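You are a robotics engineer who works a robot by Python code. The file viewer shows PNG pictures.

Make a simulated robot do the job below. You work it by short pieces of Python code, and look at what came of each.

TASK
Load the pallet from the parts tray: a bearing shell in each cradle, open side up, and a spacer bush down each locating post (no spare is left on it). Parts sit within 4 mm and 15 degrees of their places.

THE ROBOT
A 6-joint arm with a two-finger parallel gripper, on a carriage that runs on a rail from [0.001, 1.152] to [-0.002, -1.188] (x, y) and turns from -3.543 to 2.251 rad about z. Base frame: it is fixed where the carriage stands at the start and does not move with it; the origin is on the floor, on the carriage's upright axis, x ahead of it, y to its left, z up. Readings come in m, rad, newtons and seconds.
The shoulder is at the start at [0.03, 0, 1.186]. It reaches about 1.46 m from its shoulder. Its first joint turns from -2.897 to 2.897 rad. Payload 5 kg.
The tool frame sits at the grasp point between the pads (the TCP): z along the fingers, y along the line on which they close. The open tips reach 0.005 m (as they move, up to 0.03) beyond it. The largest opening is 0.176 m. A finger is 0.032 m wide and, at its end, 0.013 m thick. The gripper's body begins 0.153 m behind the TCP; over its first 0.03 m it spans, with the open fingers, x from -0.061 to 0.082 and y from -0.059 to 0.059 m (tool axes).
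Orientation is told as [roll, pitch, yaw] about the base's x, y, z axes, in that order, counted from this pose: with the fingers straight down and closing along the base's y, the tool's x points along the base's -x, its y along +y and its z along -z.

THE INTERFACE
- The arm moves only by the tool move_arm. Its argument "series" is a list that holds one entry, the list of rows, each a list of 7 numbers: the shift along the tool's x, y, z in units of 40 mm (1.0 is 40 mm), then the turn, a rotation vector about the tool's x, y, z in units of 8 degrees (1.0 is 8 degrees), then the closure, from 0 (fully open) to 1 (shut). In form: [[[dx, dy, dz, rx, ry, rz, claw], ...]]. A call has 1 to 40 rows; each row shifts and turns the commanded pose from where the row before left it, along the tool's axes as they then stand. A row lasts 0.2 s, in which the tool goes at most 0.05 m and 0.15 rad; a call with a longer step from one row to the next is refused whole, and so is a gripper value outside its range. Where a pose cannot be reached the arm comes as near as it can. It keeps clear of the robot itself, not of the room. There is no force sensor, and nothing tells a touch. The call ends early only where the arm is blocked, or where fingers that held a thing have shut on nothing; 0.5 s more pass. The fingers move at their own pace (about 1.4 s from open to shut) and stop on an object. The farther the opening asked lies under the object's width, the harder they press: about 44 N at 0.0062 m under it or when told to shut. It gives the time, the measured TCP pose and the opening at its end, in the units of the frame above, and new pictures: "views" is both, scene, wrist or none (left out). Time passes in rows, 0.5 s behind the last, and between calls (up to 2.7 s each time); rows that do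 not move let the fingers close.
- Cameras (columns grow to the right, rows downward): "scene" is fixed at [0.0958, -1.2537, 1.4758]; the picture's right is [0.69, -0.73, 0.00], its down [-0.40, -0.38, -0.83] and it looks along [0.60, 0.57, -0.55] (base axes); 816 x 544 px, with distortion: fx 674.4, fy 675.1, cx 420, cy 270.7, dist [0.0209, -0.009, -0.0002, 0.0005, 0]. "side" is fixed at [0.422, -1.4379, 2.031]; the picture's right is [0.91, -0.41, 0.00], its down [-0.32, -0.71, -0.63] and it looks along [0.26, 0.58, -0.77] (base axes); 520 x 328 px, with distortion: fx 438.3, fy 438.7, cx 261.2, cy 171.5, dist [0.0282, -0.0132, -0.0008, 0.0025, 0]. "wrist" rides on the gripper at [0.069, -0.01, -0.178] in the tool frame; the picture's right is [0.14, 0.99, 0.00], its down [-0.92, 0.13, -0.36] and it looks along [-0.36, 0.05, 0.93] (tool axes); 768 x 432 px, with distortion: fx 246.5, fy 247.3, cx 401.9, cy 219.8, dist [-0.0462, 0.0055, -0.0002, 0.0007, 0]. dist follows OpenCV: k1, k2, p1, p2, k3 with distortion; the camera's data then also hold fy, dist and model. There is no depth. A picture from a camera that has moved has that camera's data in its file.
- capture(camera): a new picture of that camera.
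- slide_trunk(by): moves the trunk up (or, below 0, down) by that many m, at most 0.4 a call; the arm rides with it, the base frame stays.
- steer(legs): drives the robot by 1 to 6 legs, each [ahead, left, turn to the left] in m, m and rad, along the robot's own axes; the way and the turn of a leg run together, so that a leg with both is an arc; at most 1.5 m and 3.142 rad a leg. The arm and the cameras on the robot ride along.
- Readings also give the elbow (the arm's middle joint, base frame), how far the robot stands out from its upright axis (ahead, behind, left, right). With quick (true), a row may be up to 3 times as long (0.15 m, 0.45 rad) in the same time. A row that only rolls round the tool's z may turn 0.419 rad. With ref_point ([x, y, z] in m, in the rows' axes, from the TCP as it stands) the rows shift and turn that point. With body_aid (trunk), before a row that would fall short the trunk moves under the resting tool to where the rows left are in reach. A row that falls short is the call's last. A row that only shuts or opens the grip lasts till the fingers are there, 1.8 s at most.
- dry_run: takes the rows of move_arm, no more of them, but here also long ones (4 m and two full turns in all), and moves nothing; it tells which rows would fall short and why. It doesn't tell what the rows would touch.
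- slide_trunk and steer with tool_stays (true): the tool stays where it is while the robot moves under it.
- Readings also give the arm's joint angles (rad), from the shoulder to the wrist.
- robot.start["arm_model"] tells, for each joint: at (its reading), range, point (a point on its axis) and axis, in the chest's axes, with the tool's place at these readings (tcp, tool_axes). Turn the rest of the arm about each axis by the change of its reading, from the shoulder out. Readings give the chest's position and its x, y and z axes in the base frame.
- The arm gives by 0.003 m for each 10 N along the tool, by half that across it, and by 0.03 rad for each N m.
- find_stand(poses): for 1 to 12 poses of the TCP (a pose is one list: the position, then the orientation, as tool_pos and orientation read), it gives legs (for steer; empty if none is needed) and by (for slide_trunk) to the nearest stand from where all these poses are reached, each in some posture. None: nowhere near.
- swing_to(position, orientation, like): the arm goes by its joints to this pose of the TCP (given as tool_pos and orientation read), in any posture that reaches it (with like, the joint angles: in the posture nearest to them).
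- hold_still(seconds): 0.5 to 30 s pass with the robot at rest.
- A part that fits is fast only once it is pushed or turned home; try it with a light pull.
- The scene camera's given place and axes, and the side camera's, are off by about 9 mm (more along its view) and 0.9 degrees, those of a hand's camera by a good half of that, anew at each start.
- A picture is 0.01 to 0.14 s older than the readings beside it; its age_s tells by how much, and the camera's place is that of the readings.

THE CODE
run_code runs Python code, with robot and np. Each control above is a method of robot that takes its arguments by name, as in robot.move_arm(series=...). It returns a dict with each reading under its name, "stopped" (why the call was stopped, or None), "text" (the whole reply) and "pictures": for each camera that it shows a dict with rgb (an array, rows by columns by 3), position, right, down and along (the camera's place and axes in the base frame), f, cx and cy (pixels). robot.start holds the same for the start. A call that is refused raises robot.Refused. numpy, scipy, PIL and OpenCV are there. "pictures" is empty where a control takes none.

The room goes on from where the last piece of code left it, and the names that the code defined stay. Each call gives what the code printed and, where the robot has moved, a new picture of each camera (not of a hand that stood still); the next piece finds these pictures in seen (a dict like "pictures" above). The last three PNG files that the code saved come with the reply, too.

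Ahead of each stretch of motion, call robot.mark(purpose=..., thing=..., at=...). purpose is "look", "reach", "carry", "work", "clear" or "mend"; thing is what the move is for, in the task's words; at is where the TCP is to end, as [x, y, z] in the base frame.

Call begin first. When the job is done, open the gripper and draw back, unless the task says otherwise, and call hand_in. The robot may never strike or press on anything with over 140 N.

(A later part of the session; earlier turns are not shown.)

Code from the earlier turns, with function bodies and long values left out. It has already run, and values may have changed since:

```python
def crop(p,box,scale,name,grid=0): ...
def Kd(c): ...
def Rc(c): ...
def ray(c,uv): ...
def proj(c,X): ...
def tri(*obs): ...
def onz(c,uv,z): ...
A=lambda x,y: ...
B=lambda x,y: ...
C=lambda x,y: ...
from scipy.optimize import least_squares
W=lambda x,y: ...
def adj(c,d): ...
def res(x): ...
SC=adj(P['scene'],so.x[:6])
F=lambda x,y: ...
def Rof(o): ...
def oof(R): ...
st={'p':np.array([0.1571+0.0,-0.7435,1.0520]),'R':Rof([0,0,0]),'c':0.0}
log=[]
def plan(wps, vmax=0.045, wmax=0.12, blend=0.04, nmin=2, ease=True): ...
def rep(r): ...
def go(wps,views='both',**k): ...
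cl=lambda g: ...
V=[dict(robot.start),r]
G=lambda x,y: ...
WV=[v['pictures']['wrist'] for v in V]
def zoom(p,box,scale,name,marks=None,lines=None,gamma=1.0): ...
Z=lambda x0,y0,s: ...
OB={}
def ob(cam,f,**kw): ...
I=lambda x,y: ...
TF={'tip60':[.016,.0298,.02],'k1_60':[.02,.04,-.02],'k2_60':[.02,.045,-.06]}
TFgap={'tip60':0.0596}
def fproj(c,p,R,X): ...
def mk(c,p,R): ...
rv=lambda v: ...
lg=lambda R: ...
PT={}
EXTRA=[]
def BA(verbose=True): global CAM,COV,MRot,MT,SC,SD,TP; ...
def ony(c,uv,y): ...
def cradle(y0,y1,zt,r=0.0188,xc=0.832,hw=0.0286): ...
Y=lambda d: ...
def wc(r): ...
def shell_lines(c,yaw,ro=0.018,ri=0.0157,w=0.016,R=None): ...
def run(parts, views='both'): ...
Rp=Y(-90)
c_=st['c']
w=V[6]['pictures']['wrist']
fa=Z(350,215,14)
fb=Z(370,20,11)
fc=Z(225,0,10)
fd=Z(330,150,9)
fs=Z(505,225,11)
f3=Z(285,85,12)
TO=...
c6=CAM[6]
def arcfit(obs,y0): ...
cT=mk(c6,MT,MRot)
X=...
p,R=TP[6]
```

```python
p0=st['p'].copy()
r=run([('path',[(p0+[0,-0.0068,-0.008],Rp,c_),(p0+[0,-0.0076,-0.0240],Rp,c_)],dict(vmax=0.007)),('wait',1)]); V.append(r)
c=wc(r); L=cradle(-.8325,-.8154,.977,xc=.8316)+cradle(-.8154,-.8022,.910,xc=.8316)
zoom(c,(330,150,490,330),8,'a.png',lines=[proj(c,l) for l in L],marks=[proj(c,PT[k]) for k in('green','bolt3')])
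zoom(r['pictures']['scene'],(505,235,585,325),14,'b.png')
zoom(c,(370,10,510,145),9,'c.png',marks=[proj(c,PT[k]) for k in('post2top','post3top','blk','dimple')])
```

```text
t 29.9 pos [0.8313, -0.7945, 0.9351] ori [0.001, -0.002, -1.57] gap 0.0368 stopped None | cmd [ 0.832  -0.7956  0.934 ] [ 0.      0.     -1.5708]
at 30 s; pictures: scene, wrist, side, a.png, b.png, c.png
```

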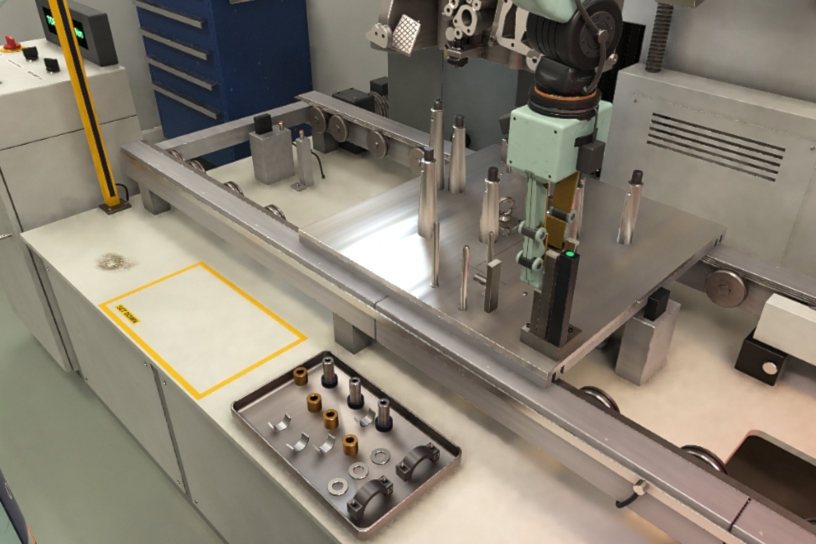

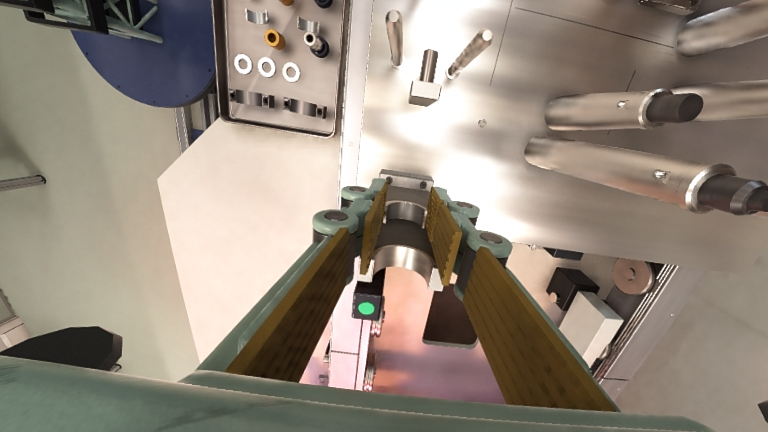

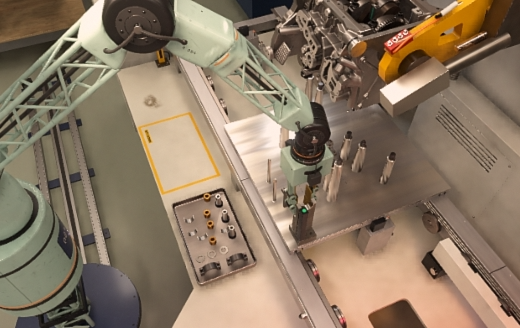

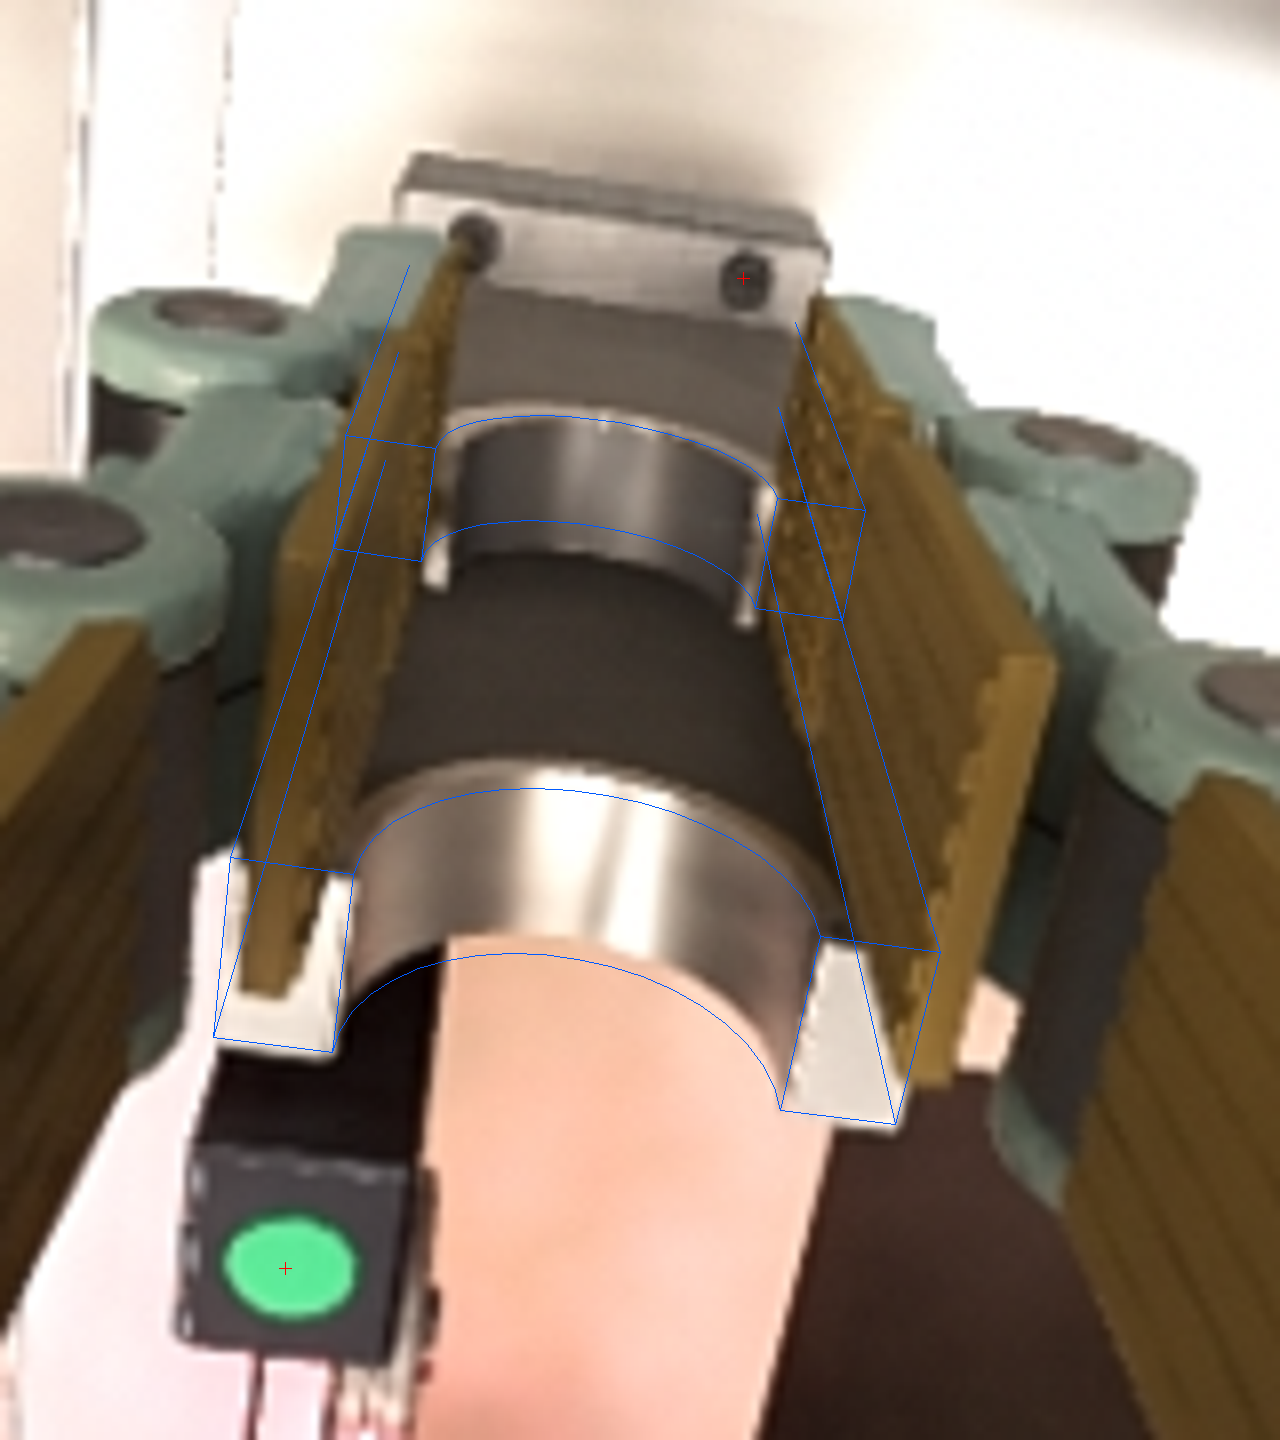

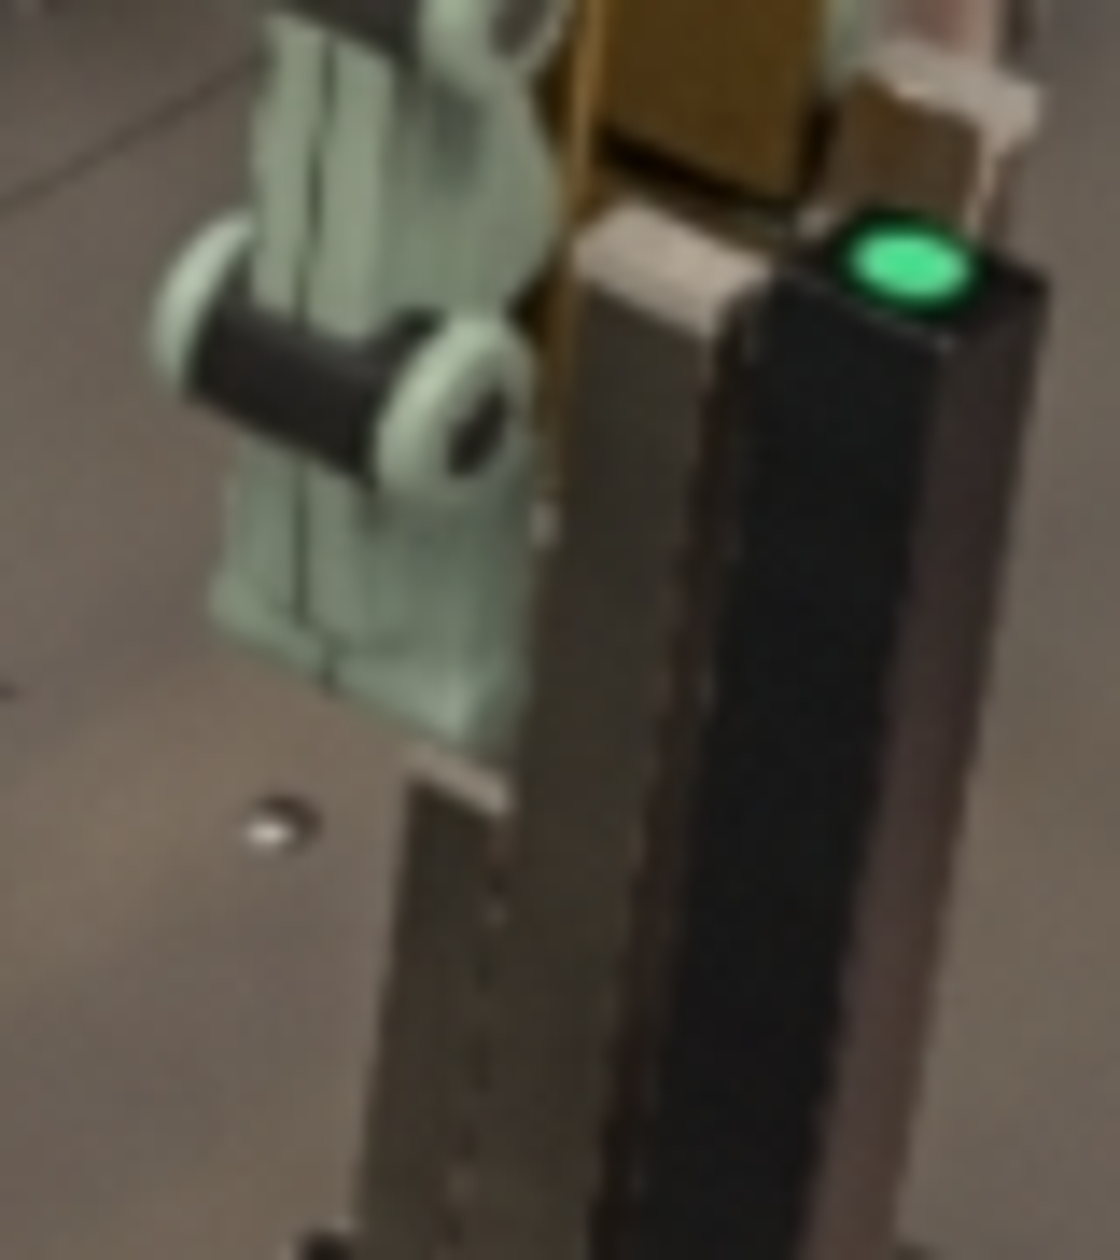

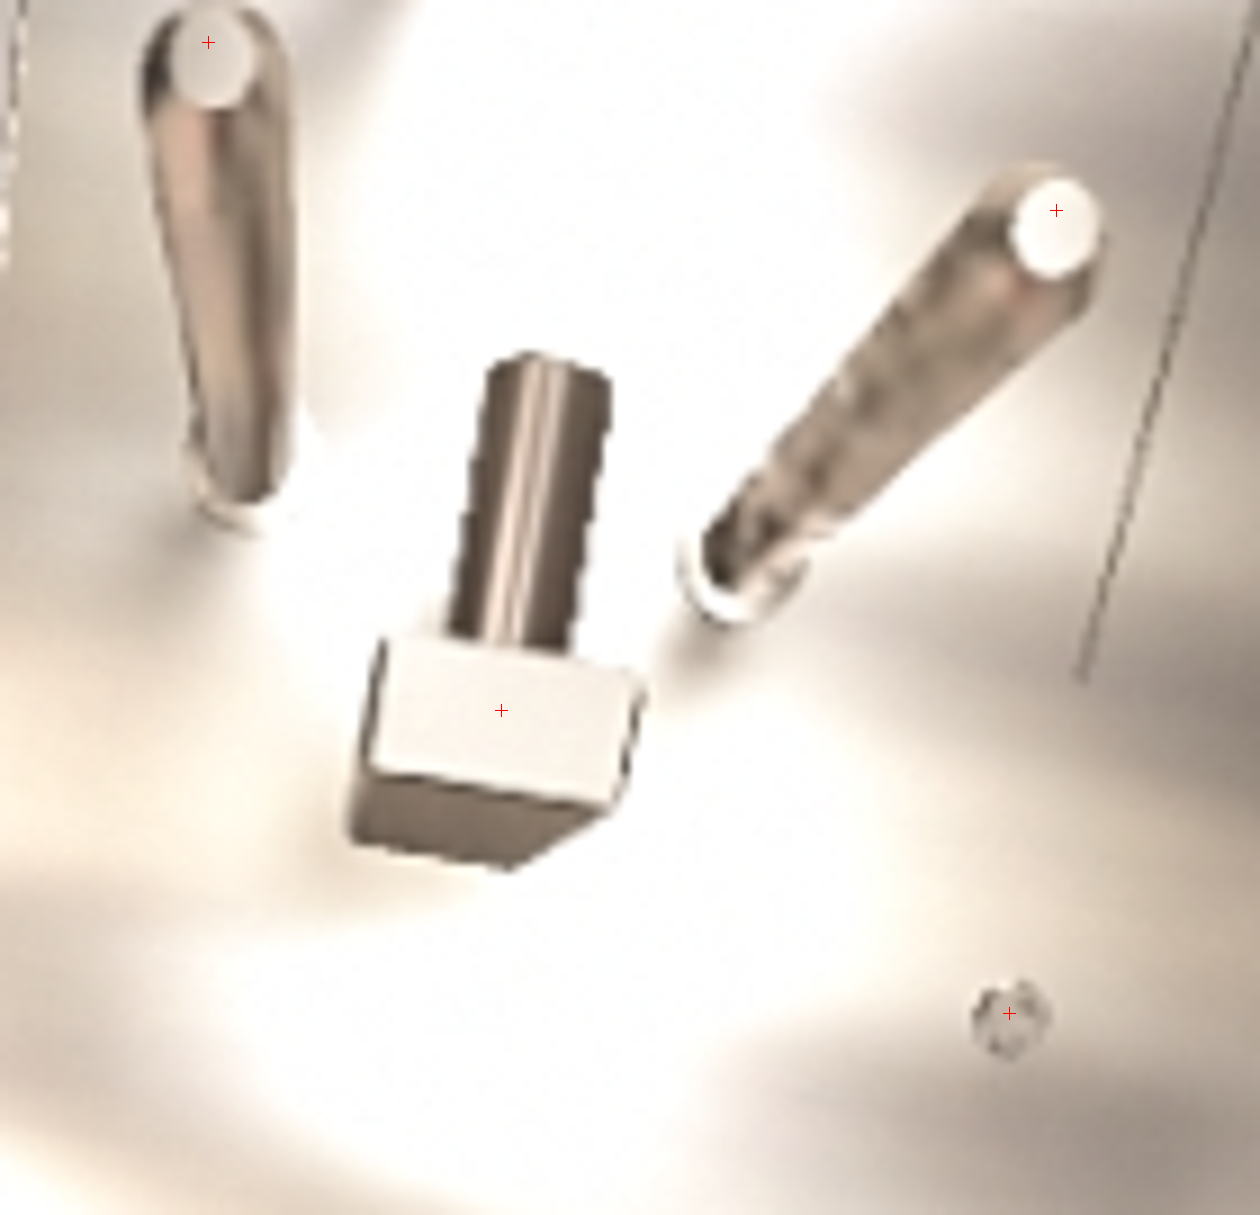

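```python
fa=Z(330,150,8); fc=Z(370,10,9); fs=Z(505,235,14)
ob(7,fa,green=(290,1267),bolt3=(745,280),bolt=(474,240),hc=(354,876),hd=(335,1055),hf=(822,941),he=(781,1115),hh=(897,1129))
ob(7,fc,post2top=(213,58),post3top=(1055,228),blk=(503,722),dimple=(1010,1019))
TO+=[(7,'scene','k1_37',-1,-1,fs(479,433))]
OB.pop('post3bot')
EXTRA.append(lambda D:np.array([D[k][2]-D['hA'][2] for k in('hc','hd','he','hf','hh')])/.0003)
BA(False); p,R=TP[7]; print(p,oof(R),'shell',p+R@X.mean(0))
for k in('hc','hd','he','hf','hh','lb','post2top','post3top','post1top'): print(k,PT[k])
print(TF)
```

```text
cost 104.06907366170384 n 346
[[ 0.0045  0.0097 -0.0018 -0.0044 -0.0114  0.0126]
 [ 0.0009  0.0045  0.0024 -0.0129  0.0053  0.0081]
 [-0.0079 -0.002   0.0005  0.0055 -0.0063 -0.0099]] mount sd [0.0002 0.0002 0.0027 0.0008 0.0009 0.0009]
big [('scene', 'palletcorner', array([-1.3,  0.1])), (0, 'w1', array([0.2, 0.9]))]
[ 0.8311 -0.7941  0.9357] [ 0.0008 -0.0009 -1.5695] shell [ 0.8313 -0.8064  0.9182]
hc [ 0.8128 -0.8154  0.9773]
hd [ 0.8129 -0.8324  0.9775]
he [ 0.8506 -0.8325  0.9774]
hf [ 0.8505 -0.8153  0.9774]
hh [ 0.8603 -0.8327  0.9773]
lb [ 0.803  -0.8024  0.9098]
post2top [ 0.803  -0.6709  0.9257]
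post3top [ 0.8638 -0.672   0.9267]
post1top [ 0.8182 -0.5922  0.933 ]
{'tip60': array([0.0156, 0.0301, 0.0235]), 'k1_60': array([ 0.0171,  0.0477, -0.0212]), 'k2_60': array([ 0.017 ,  0.049 , -0.0713]), 'tip48': array([0.0153, 0.0238, 0.0233]), 'k1_48': array([ 0.017 ,  0.0418, -0.0211]), 'k2_48': array([ 0.0171,  0.0429, -0.0714]), 'tip37': array([0.0148, 0.0182, 0.0258]), 'k1_37': array([ 0.0171,  0.0357, -0.0217])}
at 30 s; pictures: none, as the robot has not moved
```

```python
p0=st['p'].copy()
r=run([('path',[(p0+[0.0003,-0.0005,-0.0017],Rp,c_)],dict(vmax=0.004,nmin=1)),('wait',1)],views='none')
robot.mark(purpose='clear',thing='bearing shell in the low cradle',at=[0.832,-0.775,0.99])
p0=st['p'].copy()
r=run([('grip',0.047),('path',[(p0+[0,0.003,0.015],Rp,cl(0.047)),(p0+[0,0.021,0.055],Rp,cl(0.047))],dict(vmax=0.025))]); V.append(r)
c=wc(r)
zoom(c,(350,160,460,270),12,'a.png',lines=[proj(c,l) for l in shell_lines(np.array([.8316,-.8072,.907]),0)])
zoom(c,(350,160,460,270),12,'b.png')
```

```text
t 30.4 pos [0.8313, -0.7945, 0.935] ori [0.0, -0.001, -1.57] gap 0.0368 stopped None | cmd [ 0.8323 -0.7961  0.9323] [ 0.      0.     -1.5708]
t 36.6 pos [0.8326, -0.7741, 0.9879] ori [0.001, -0.004, -1.57] gap 0.0451 stopped None | cmd [ 0.8323 -0.7751  0.9873] [ 0.      0.     -1.5708]
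at 37 s; pictures: scene, wrist, side, a.png, b.png
```

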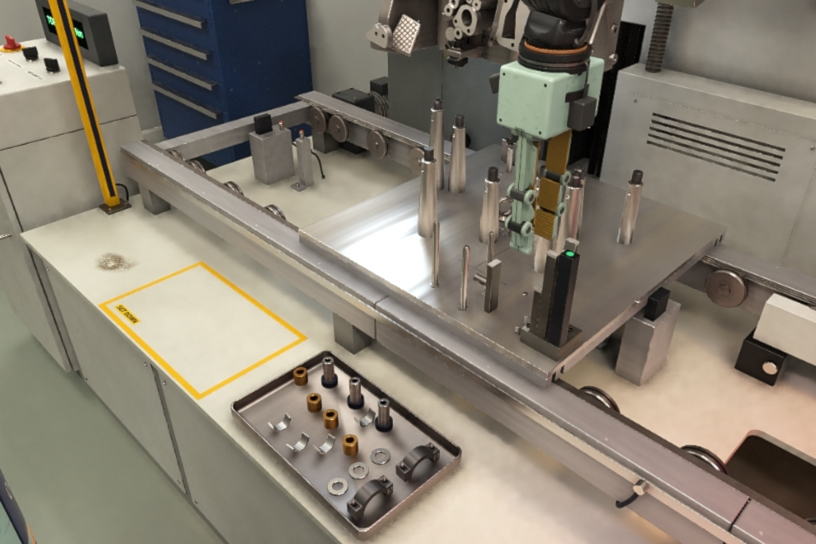

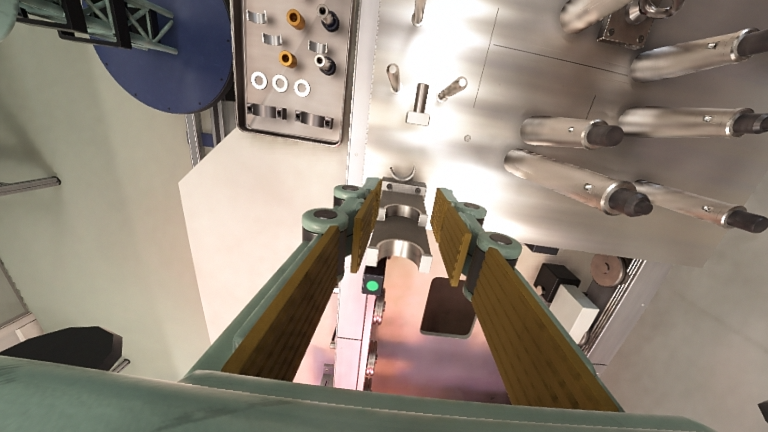

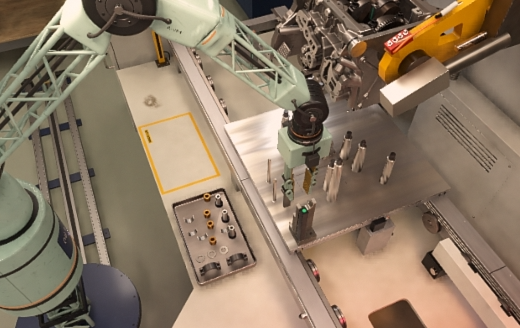

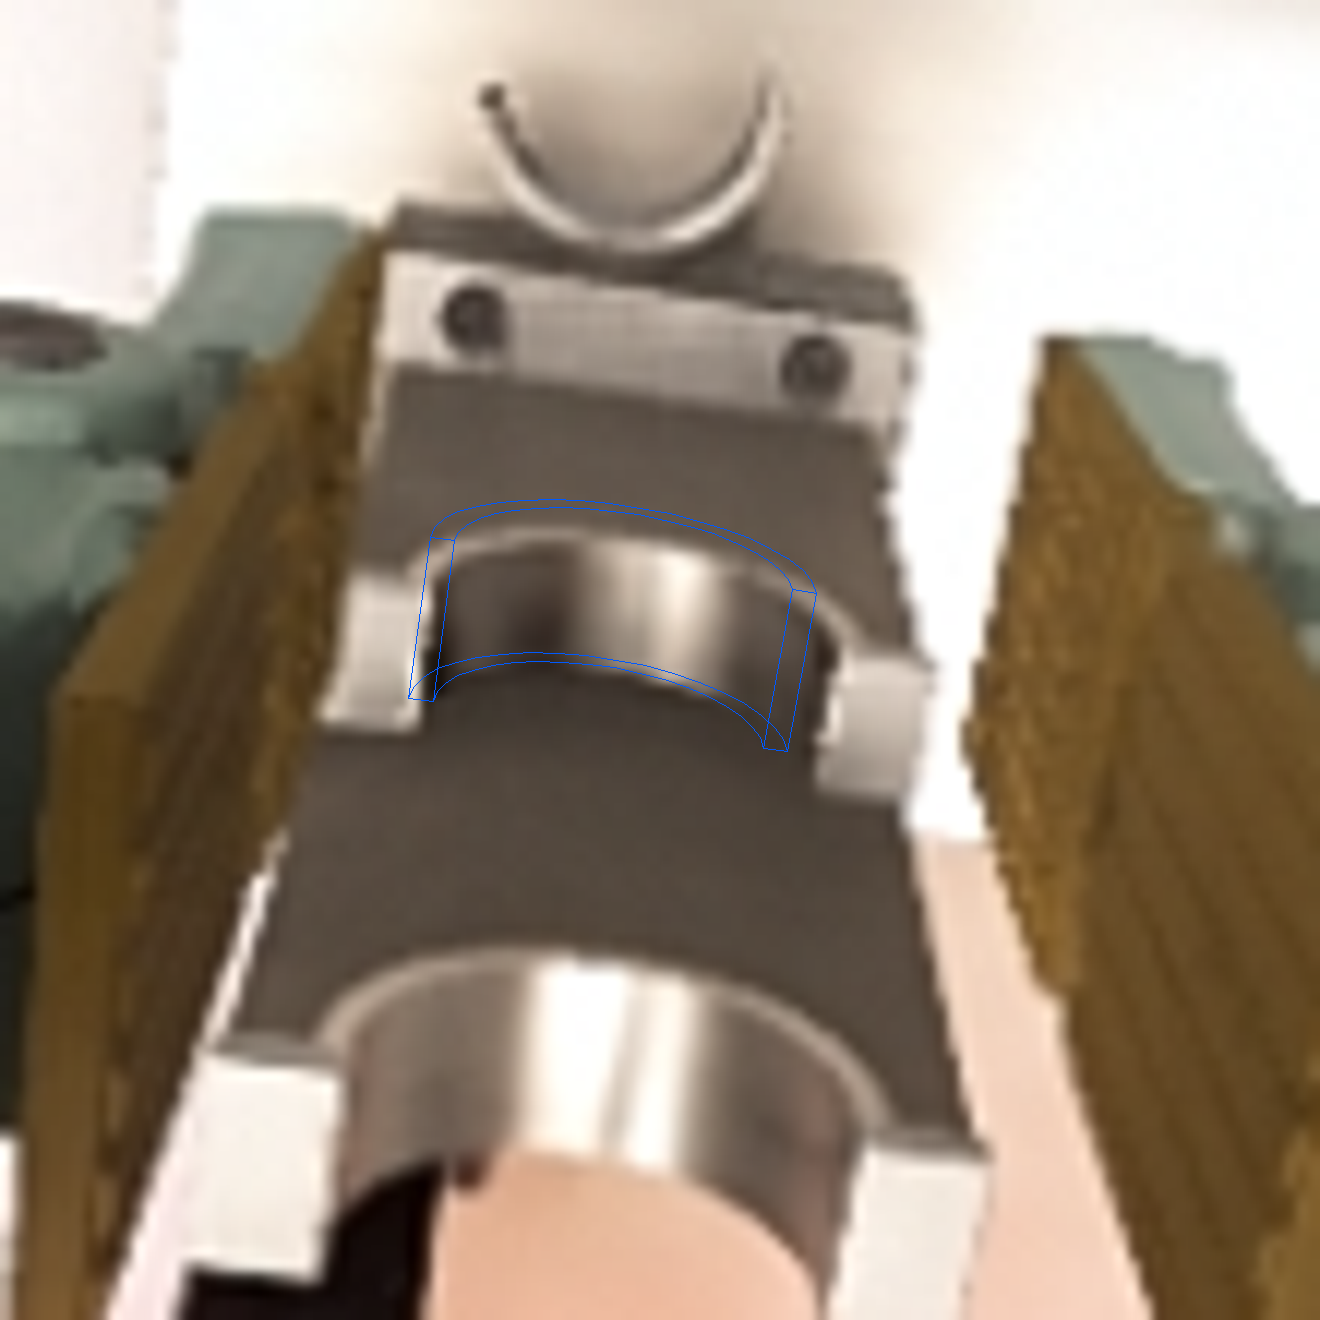

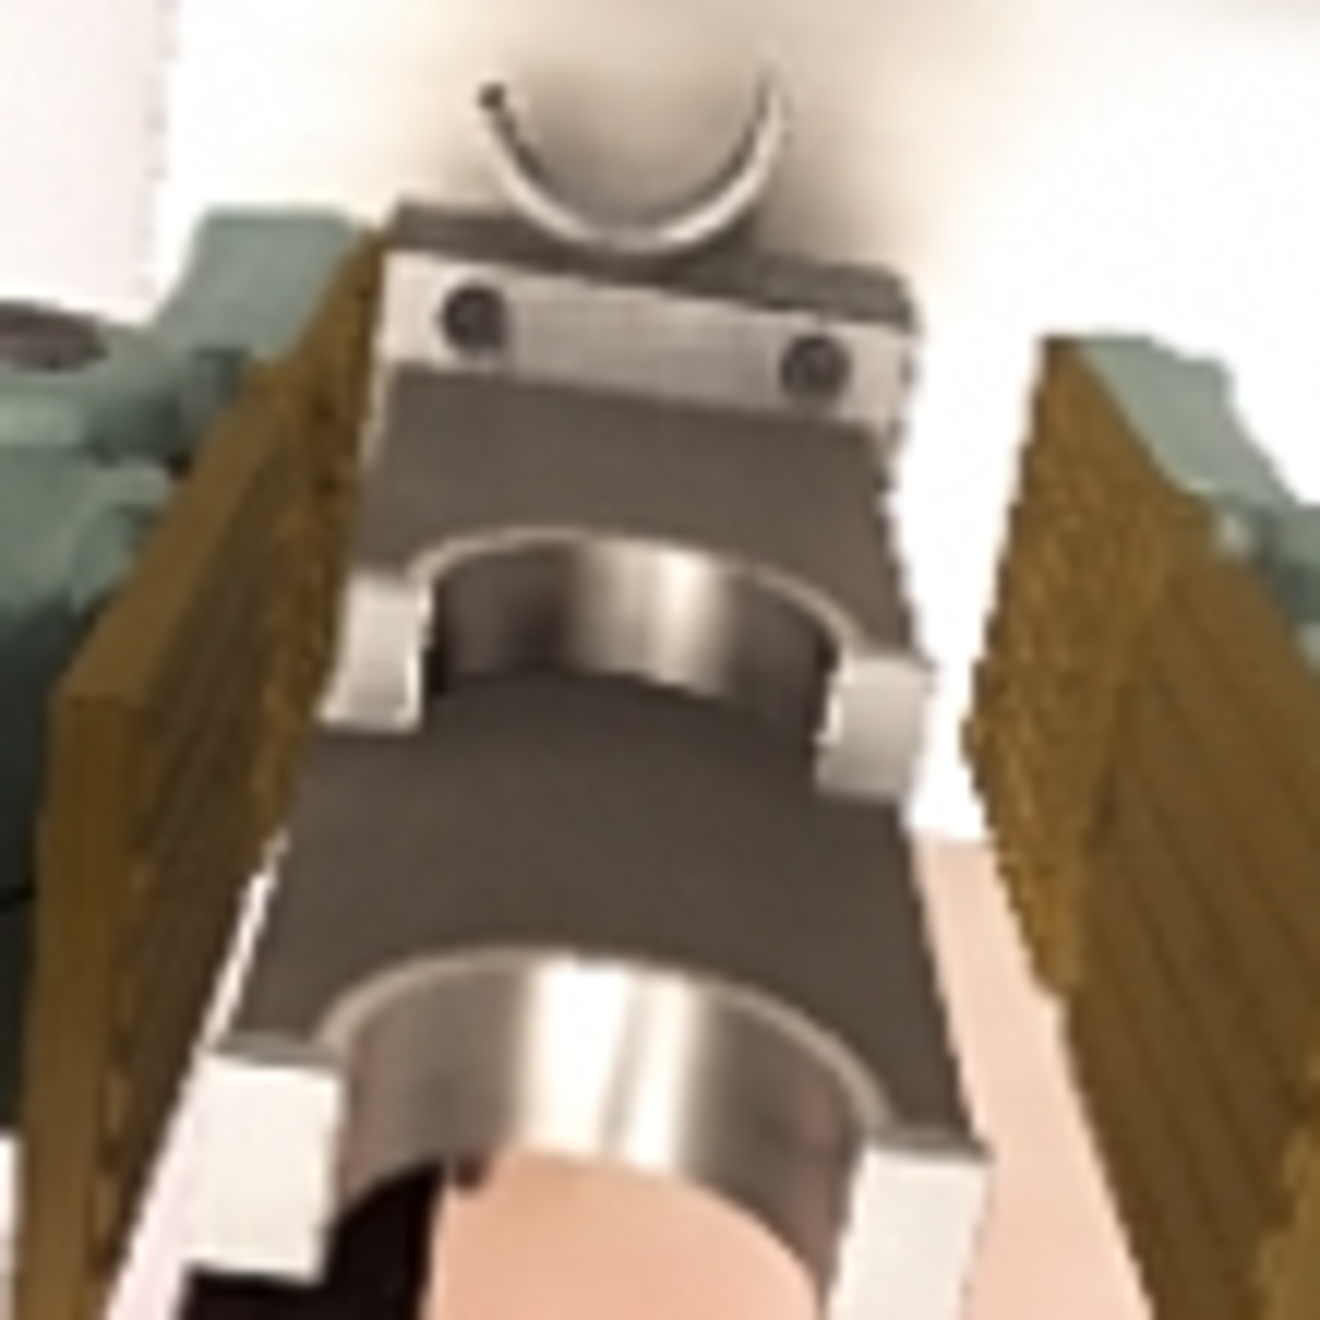

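```python
print(log[-2]['text']);print(log[-1]['text'])
w=V[8]['pictures']['wrist']
zoom(w,(370,45,490,150),11,'a.png')
zoom(V[8]['pictures']['scene'],(495,270,575,360),14,'b.png',gamma=.8)
zoom(w,(235,0,355,110),10,'c.png')
```

```text
clock: 30.4
tool_pos: [0.8313, -0.7945, 0.935]
orientation: [0.0, -0.001, -1.57]
finger_gap: 0.0368
joint angles: [0.295, 0.813, 0.0, 1.628, 0.0, 0.698, 1.272]
elbow: [0.5101, -0.6928, 1.6004]
joints allow a turn about the tool's z of: [1.745, -4.189]
trunk travel left (down, up): [-0.153, 0.197]
robot x, y, heading: [-0.0004, -0.5472, -0.006]
stands out: [0.901, 0.247, 1.928, 0.873]
chest position: [-0.0012, -0.5454, 1.1864]
chest axes: [[1.0, -0.0051, 0.0004], [0.0051, 1.0, -0.0002], [-0.0004, 0.0002, 1.0]]
clock: 36.6
tool_pos: [0.8326, -0.7741, 0.9879]
orientation: [0.001, -0.004, -1.57]
finger_gap: 0.0451
joint angles: [0.269, 0.75, 0.0, 1.628, -0.005, 0.759, 1.3]
elbow: [0.4853, -0.6746, 1.6291]
joints allow a turn about the tool's z of: [1.571, -4.189]
trunk travel left (down, up): [-0.153, 0.197]
robot x, y, heading: [-0.0004, -0.5473, -0.006]
stands out: [0.9, 0.247, 1.928, 0.873]
chest position: [-0.0009, -0.5455, 1.1863]
chest axes: [[1.0, -0.0053, 0.0001], [0.0053, 1.0, 0.0], [-0.0001, 0.0, 1.0]]
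at 37 s; pictures: a.png, b.png, c.png
```

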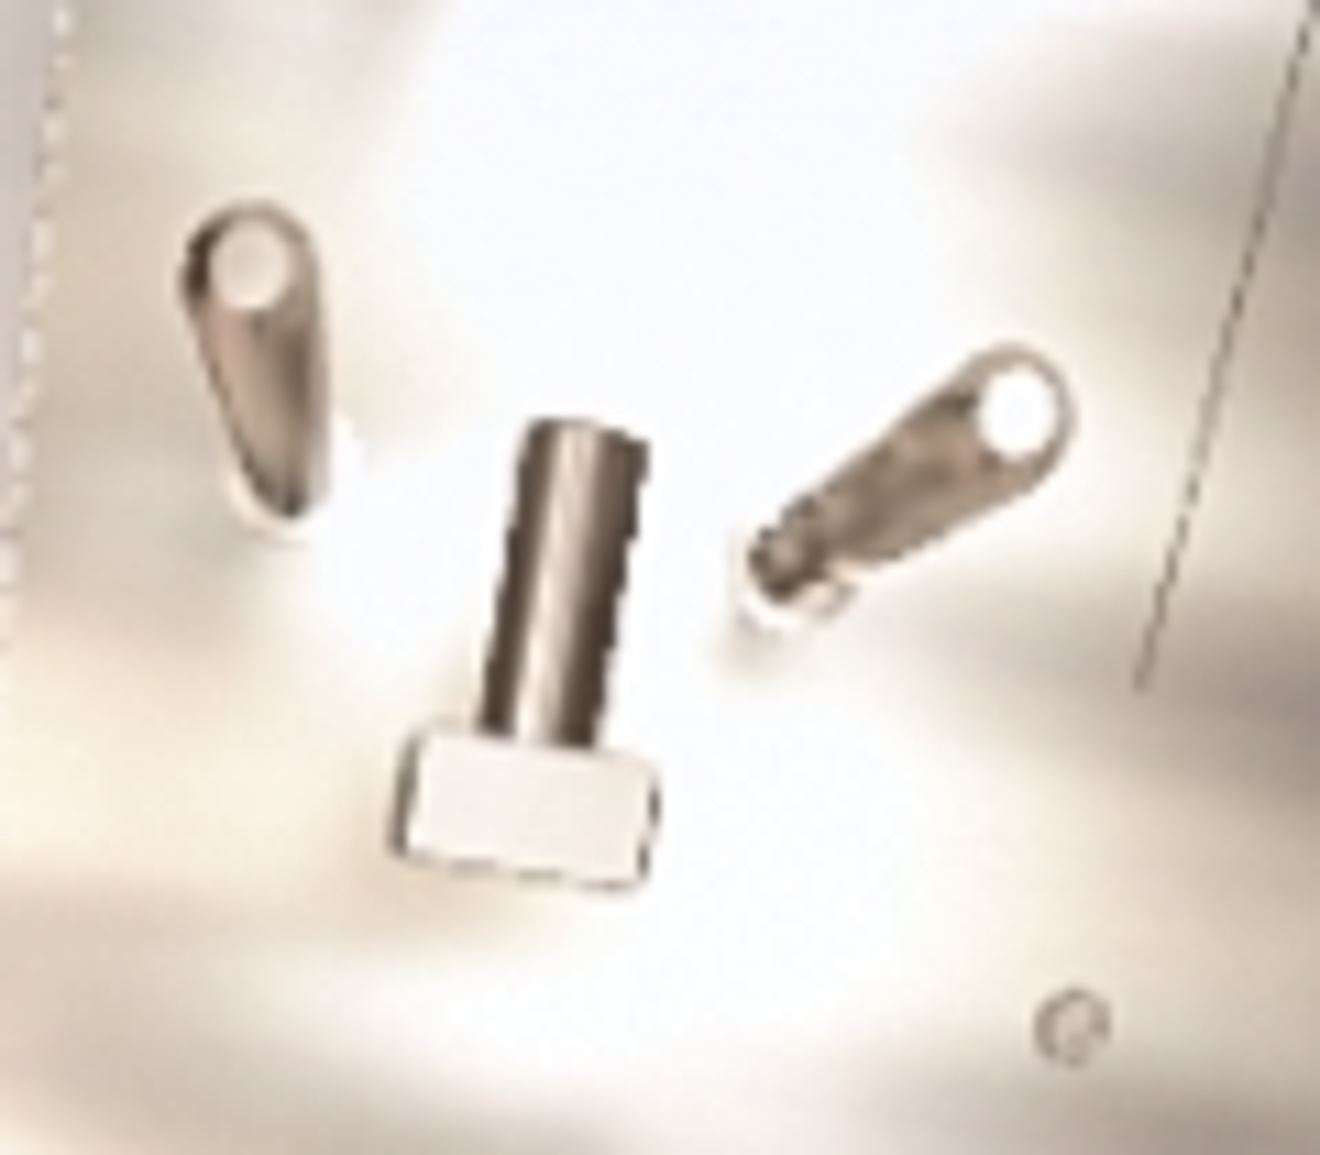

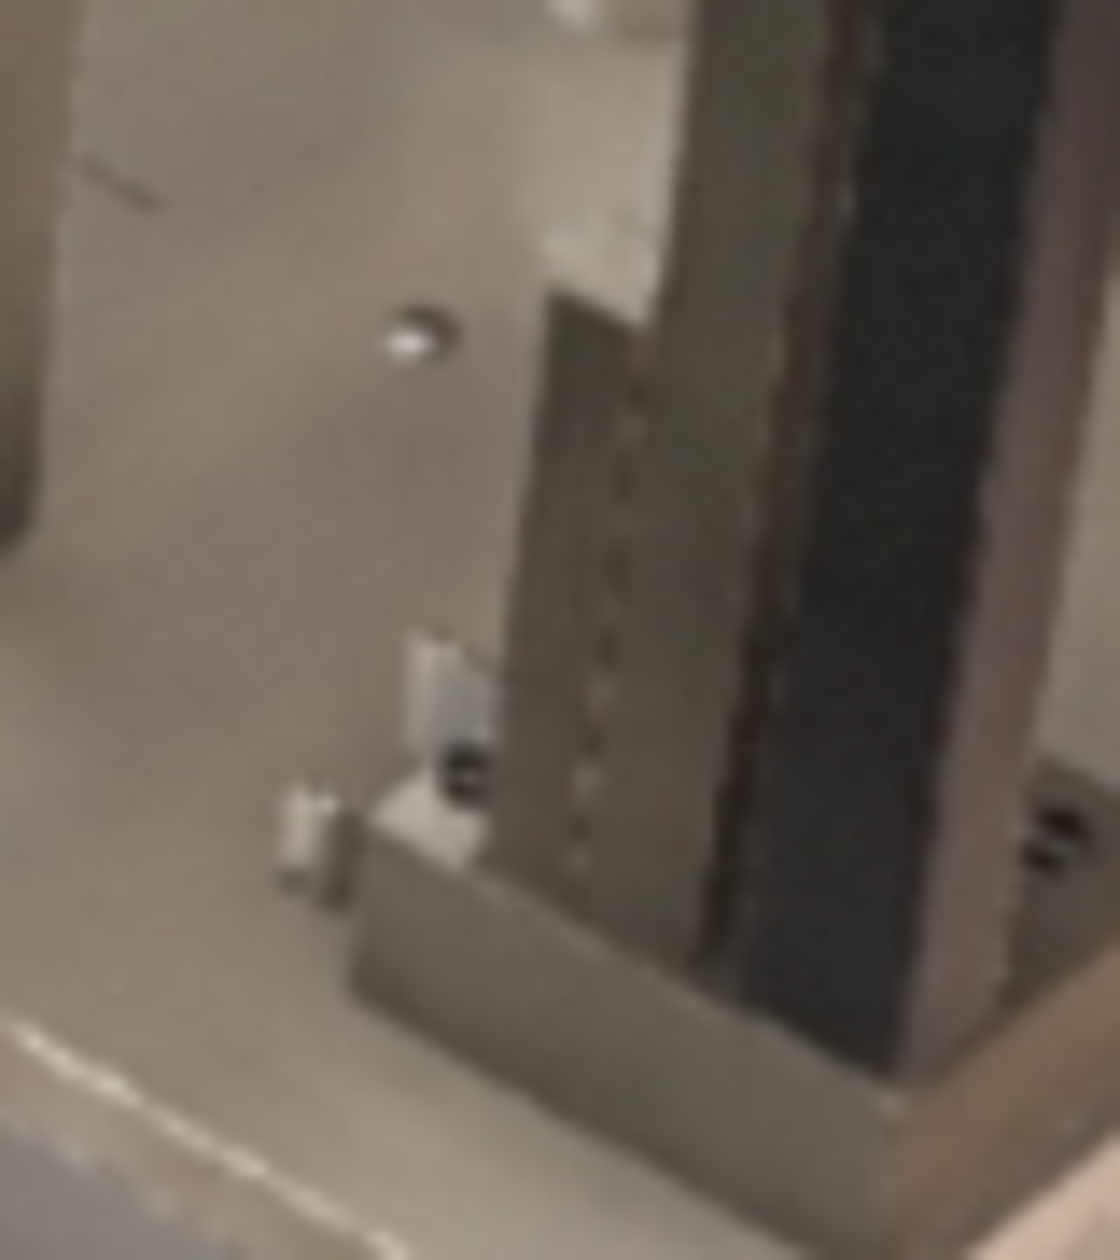

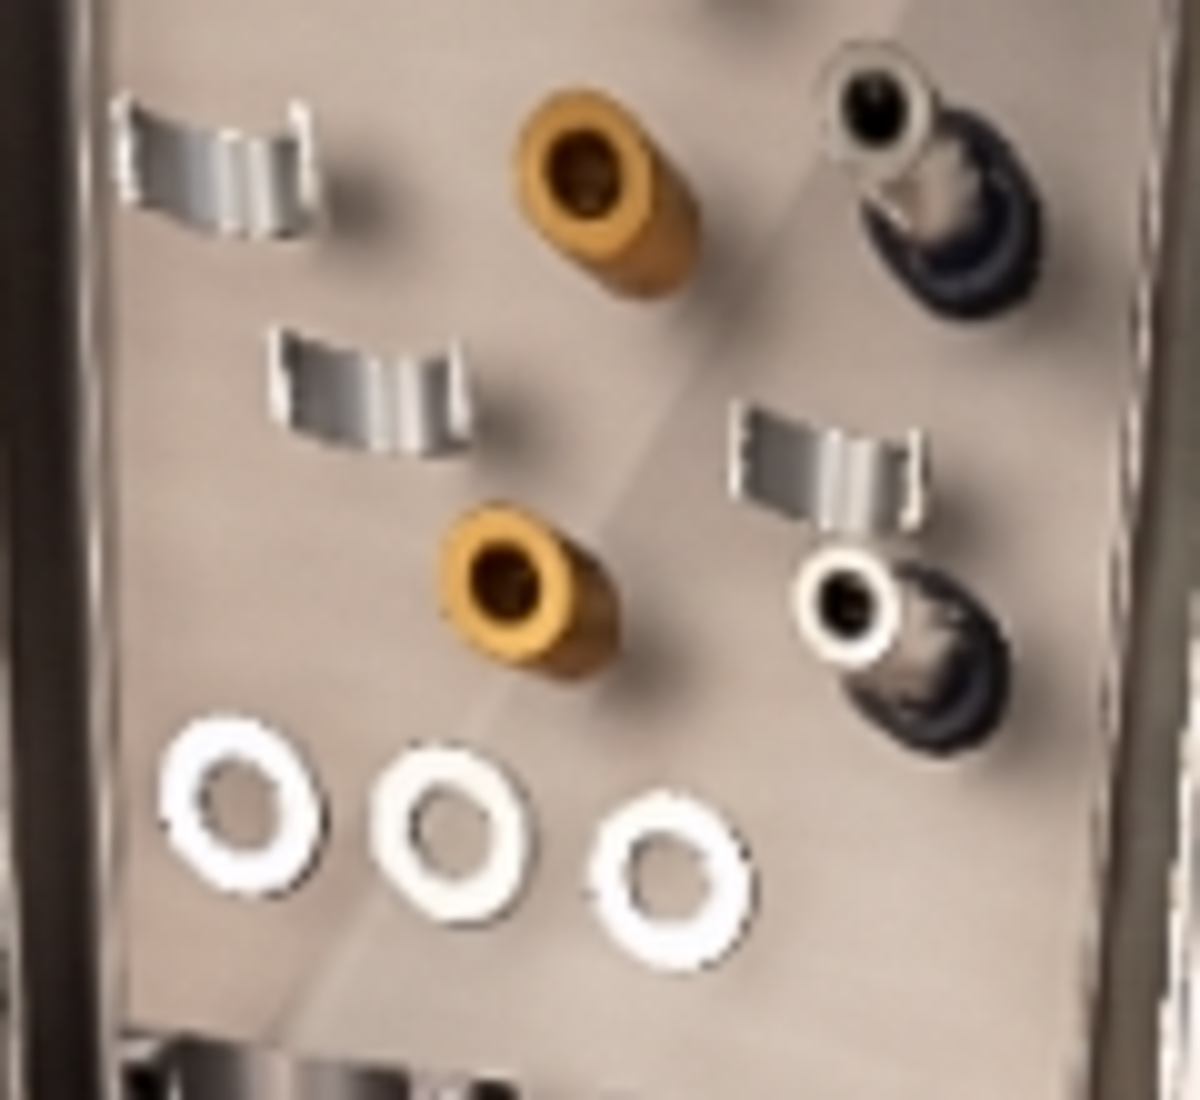

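```python
fa=Z(370,45,11); fs=Z(495,270,14); fc=Z(235,0,10); fd=Z(350,160,12)
ob(8,fa,post2top=(249,262),post3top=(1019,412),blk=(530,808),dimple=(1073,1027))
ob(8,fc,bush3=(584,174),bush4=(506,583),pin2=(874,109),pin3=(846,605),w3=(240,804),w2=(449,832),w1=(670,879))
ob(8,fd,bolt=(476,318),bolt3=(815,368),lb=(350,585),la=(323,722),ld=(417,733),lc=(432,595),lf=(842,655),lg=(933,668),le=(815,790),lh=(905,801),hc=(343,1072),hf=(866,1150),hb=(208,1056),hg=(992,1166),F0=(492,103),F1=(776,100))
ob(3,f3,la=(866,375),lc=(1000,497),ld=(860,480),le=(820,872),lf=(958,888),lg=(946,975),lh=(812,958),hb=(722,343),hg=(668,1088))
ob('scene',fs,lb=(548,286),la=(644,328),F0=(298,792),F1=(420,638))
ob('scene',Z(505,235,14),hb=(575,267))
EXTRA.append(lambda D:np.array([D[k][2]-D['lb'][2] for k in('la','lc','ld','le','lf','lg','lh')])/.0003)
BA(False); print(TP[8][0],oof(TP[8][1]),TP[7][0])
for k in('hb','hc','hd','he','hf','hg','hh','la','lb','lc','ld','le','lf','lg','lh','F0','F1','post2top','post3top'): print(k,PT[k])
c8=CAM[8]
Q=np.array([onz(c8,fd(*u),0.822) for u in[(492,103),(497,150),(520,195),(565,232),(625,247),(690,235),(740,196),(768,150),(776,100)]]);print(Q)
s=least_squares(lambda x:np.linalg.norm(Q[:,:2]-x[:2],axis=1)-x[2],[.83,-.77,.017]);print(s.x)
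print([ony(c8,fd(*u),PT['lb'][1]) for u in[(590,536),(590,522)]],ony(c8,fd(590,671),-.8153),[ony(c8,fd(*u),-.8153) for u in[(580,965),(580,948)]])
print('base',[onz(c8,fd(*u),0.8315) for u in[(388,252),(915,332)]],[onz(c8,fd(*u),0.8063) for u in[(398,205),(895,272)]])
```

```text
cost 141.32042840500014 n 406
[[ 0.0042  0.0086 -0.0015 -0.0042 -0.0117  0.0131]
 [ 0.0006  0.0034  0.0029 -0.0126  0.0048  0.0083]
 [-0.0077 -0.002   0.0004  0.0055 -0.0067 -0.0098]] mount sd [0.0002 0.0002 0.0027 0.0007 0.0008 0.0009]
big [('scene', 'palletcorner', array([-1.3,  0.1])), (0, 'w1', array([0.2, 0.8])), (8, 'lb', array([-1.5, -0.4]))]
[ 0.8312 -0.7732  0.9871] [ 0.0008 -0.0044 -1.5703] [ 0.8314 -0.7942  0.9359]
hb [ 0.803  -0.8159  0.9758]
hc [ 0.8129 -0.8156  0.9772]
hd [ 0.8131 -0.8327  0.9774]
he [ 0.8509 -0.8328  0.9774]
hf [ 0.8508 -0.8156  0.9773]
hg [ 0.8605 -0.816   0.9766]
hh [ 0.8606 -0.833   0.9772]
la [ 0.8038 -0.8166  0.908 ]
lb [ 0.8037 -0.8033  0.9079]
lc [ 0.8129 -0.8028  0.9079]
ld [ 0.8133 -0.8166  0.9079]
le [ 0.8514 -0.8171  0.9079]
lf [ 0.8512 -0.8031  0.9079]
lg [ 0.86   -0.8033  0.9079]
lh [ 0.8601 -0.8171  0.9079]
F0 [ 0.8105 -0.7743  0.8198]
F1 [ 0.8426 -0.7683  0.8211]
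post2top [ 0.8032 -0.6708  0.9257]
post3top [ 0.864  -0.672   0.9268]
[[ 0.8104 -0.7736  0.822 ]
 [ 0.8116 -0.7789  0.822 ]
 [ 0.815  -0.7837  0.822 ]
 [ 0.8208 -0.7872  0.822 ]
 [ 0.828  -0.7879  0.822 ]
 [ 0.8353 -0.7854  0.822 ]
 [ 0.8404 -0.78    0.822 ]
 [ 0.8427 -0.7742  0.822 ]
 [ 0.8427 -0.7684  0.822 ]]
[ 0.8264 -0.7716  0.0164]
[array([ 0.8273, -0.8033,  0.8841]), array([ 0.8272, -0.8033,  0.8797])] [ 0.8291 -0.8153  0.8898] [array([ 0.8295, -0.8153,  0.9547]), array([ 0.8295, -0.8153,  0.9517])]
base [array([ 0.8011, -0.7904,  0.8315]), array([ 0.8622, -0.7906,  0.8315])] [array([ 0.8002, -0.7904,  0.8063]), array([ 0.8617, -0.7895,  0.8063])]
at 37 s; pictures: none, as the robot has not moved
```

```python
for r in log: print(r['clock'],r['tool_pos'],r['finger_gap'],r['joint angles'],r['chest position'],r['chest axes'][2])
cT=mk(CAM[8],MT,MRot)
def padlines(g,zt,z0=-0.015):
    return [np.array([[.016,s*g/2,z0],[.016,s*g/2,zt],[-.016,s*g/2,zt],[-.016,s*g/2,z0]]) for s in(1,-1)]
def tipbox(g,zt):
    return [np.array([[.016,s*g/2,zt],[.016,s*(g/2+.013),zt],[-.016,s*(g/2+.013),zt],[-.016,s*g/2,zt],[.016,s*g/2,zt]]) for s in(1,-1)]
zoom(WV[0],(170,150,620,340),3.3,'a.png',lines=[proj(cT,l) for l in padlines(.176,.005,-.03)])
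p,R=TP[7]
zoom(V[7]['pictures']['scene'],(510,260,560,305),24,'b.png',lines=[proj(SC,l@R.T+p) for l in tipbox(.0368,.0235)]+[proj(SC,l) for l in cradle(-.8160,-.8028,.9085)])
p,R=TP[8]
zoom(V[8]['pictures']['scene'],(500,205,570,265),18,'c.png',lines=[proj(SC,l@R.T+p) for l in tipbox(.0451,.0235)+padlines(.0451,.0235)])
```

```text
2.6 [0.5608, -0.6584, 1.0389] 0.0596 [0.89, 0.719, 0.0, 1.564, -0.009, 0.862, -0.888] [0.0007, 0.0011, 1.1856] [-0.0001, -0.0001, 1.0]
16.3 [0.8653, -0.7493, 1.0398] 0.0596 [0.232, 0.738, 0.0, 1.518, 0.002, 0.892, -0.237] [-0.0008, -0.5455, 1.1863] [0.0, 0.0001, 1.0]
20.3 [0.5263, -0.6048, 0.694] 0.0476 [0.11, 1.011, 0.0, 2.381, -0.009, -0.248, 1.517] [-0.0011, -0.5456, 1.1864] [-0.0002, 0.0, 1.0]
22.6 [0.553, -0.46, 0.6605] 0.0476 [-0.171, 1.063, 0.0, 2.295, 0.007, -0.215, 2.189] [-0.001, -0.5457, 1.1863] [-0.0002, 0.0, 1.0]
24.3 [0.5512, -0.4604, 0.6439] 0.0368 [-0.169, 1.093, 0.0, 2.288, -0.002, -0.236, 2.194] [-0.0008, -0.5456, 1.1863] [0.0, 0.0, 1.0]
28.4 [0.8304, -0.7868, 0.9585] 0.0368 [0.288, 0.785, 0.0, 1.632, 0.003, 0.721, 1.276] [-0.0009, -0.5455, 1.1863] [-0.0001, 0.0001, 1.0]
29.9 [0.8313, -0.7945, 0.9351] 0.0368 [0.293, 0.813, 0.0, 1.63, -0.002, 0.696, 1.274] [-0.001, -0.5455, 1.1864] [-0.0001, 0.0001, 1.0]
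30.4 [0.8313, -0.7945, 0.935] 0.0368 [0.295, 0.813, 0.0, 1.628, 0.0, 0.698, 1.272] [-0.0012, -0.5454, 1.1864] [-0.0004, 0.0002, 1.0]
36.6 [0.8326, -0.7741, 0.9879] 0.0451 [0.269, 0.75, 0.0, 1.628, -0.005, 0.759, 1.3] [-0.0009, -0.5455, 1.1863] [-0.0001, 0.0, 1.0]
at 37 s; pictures: a.png, b.png, c.png
```

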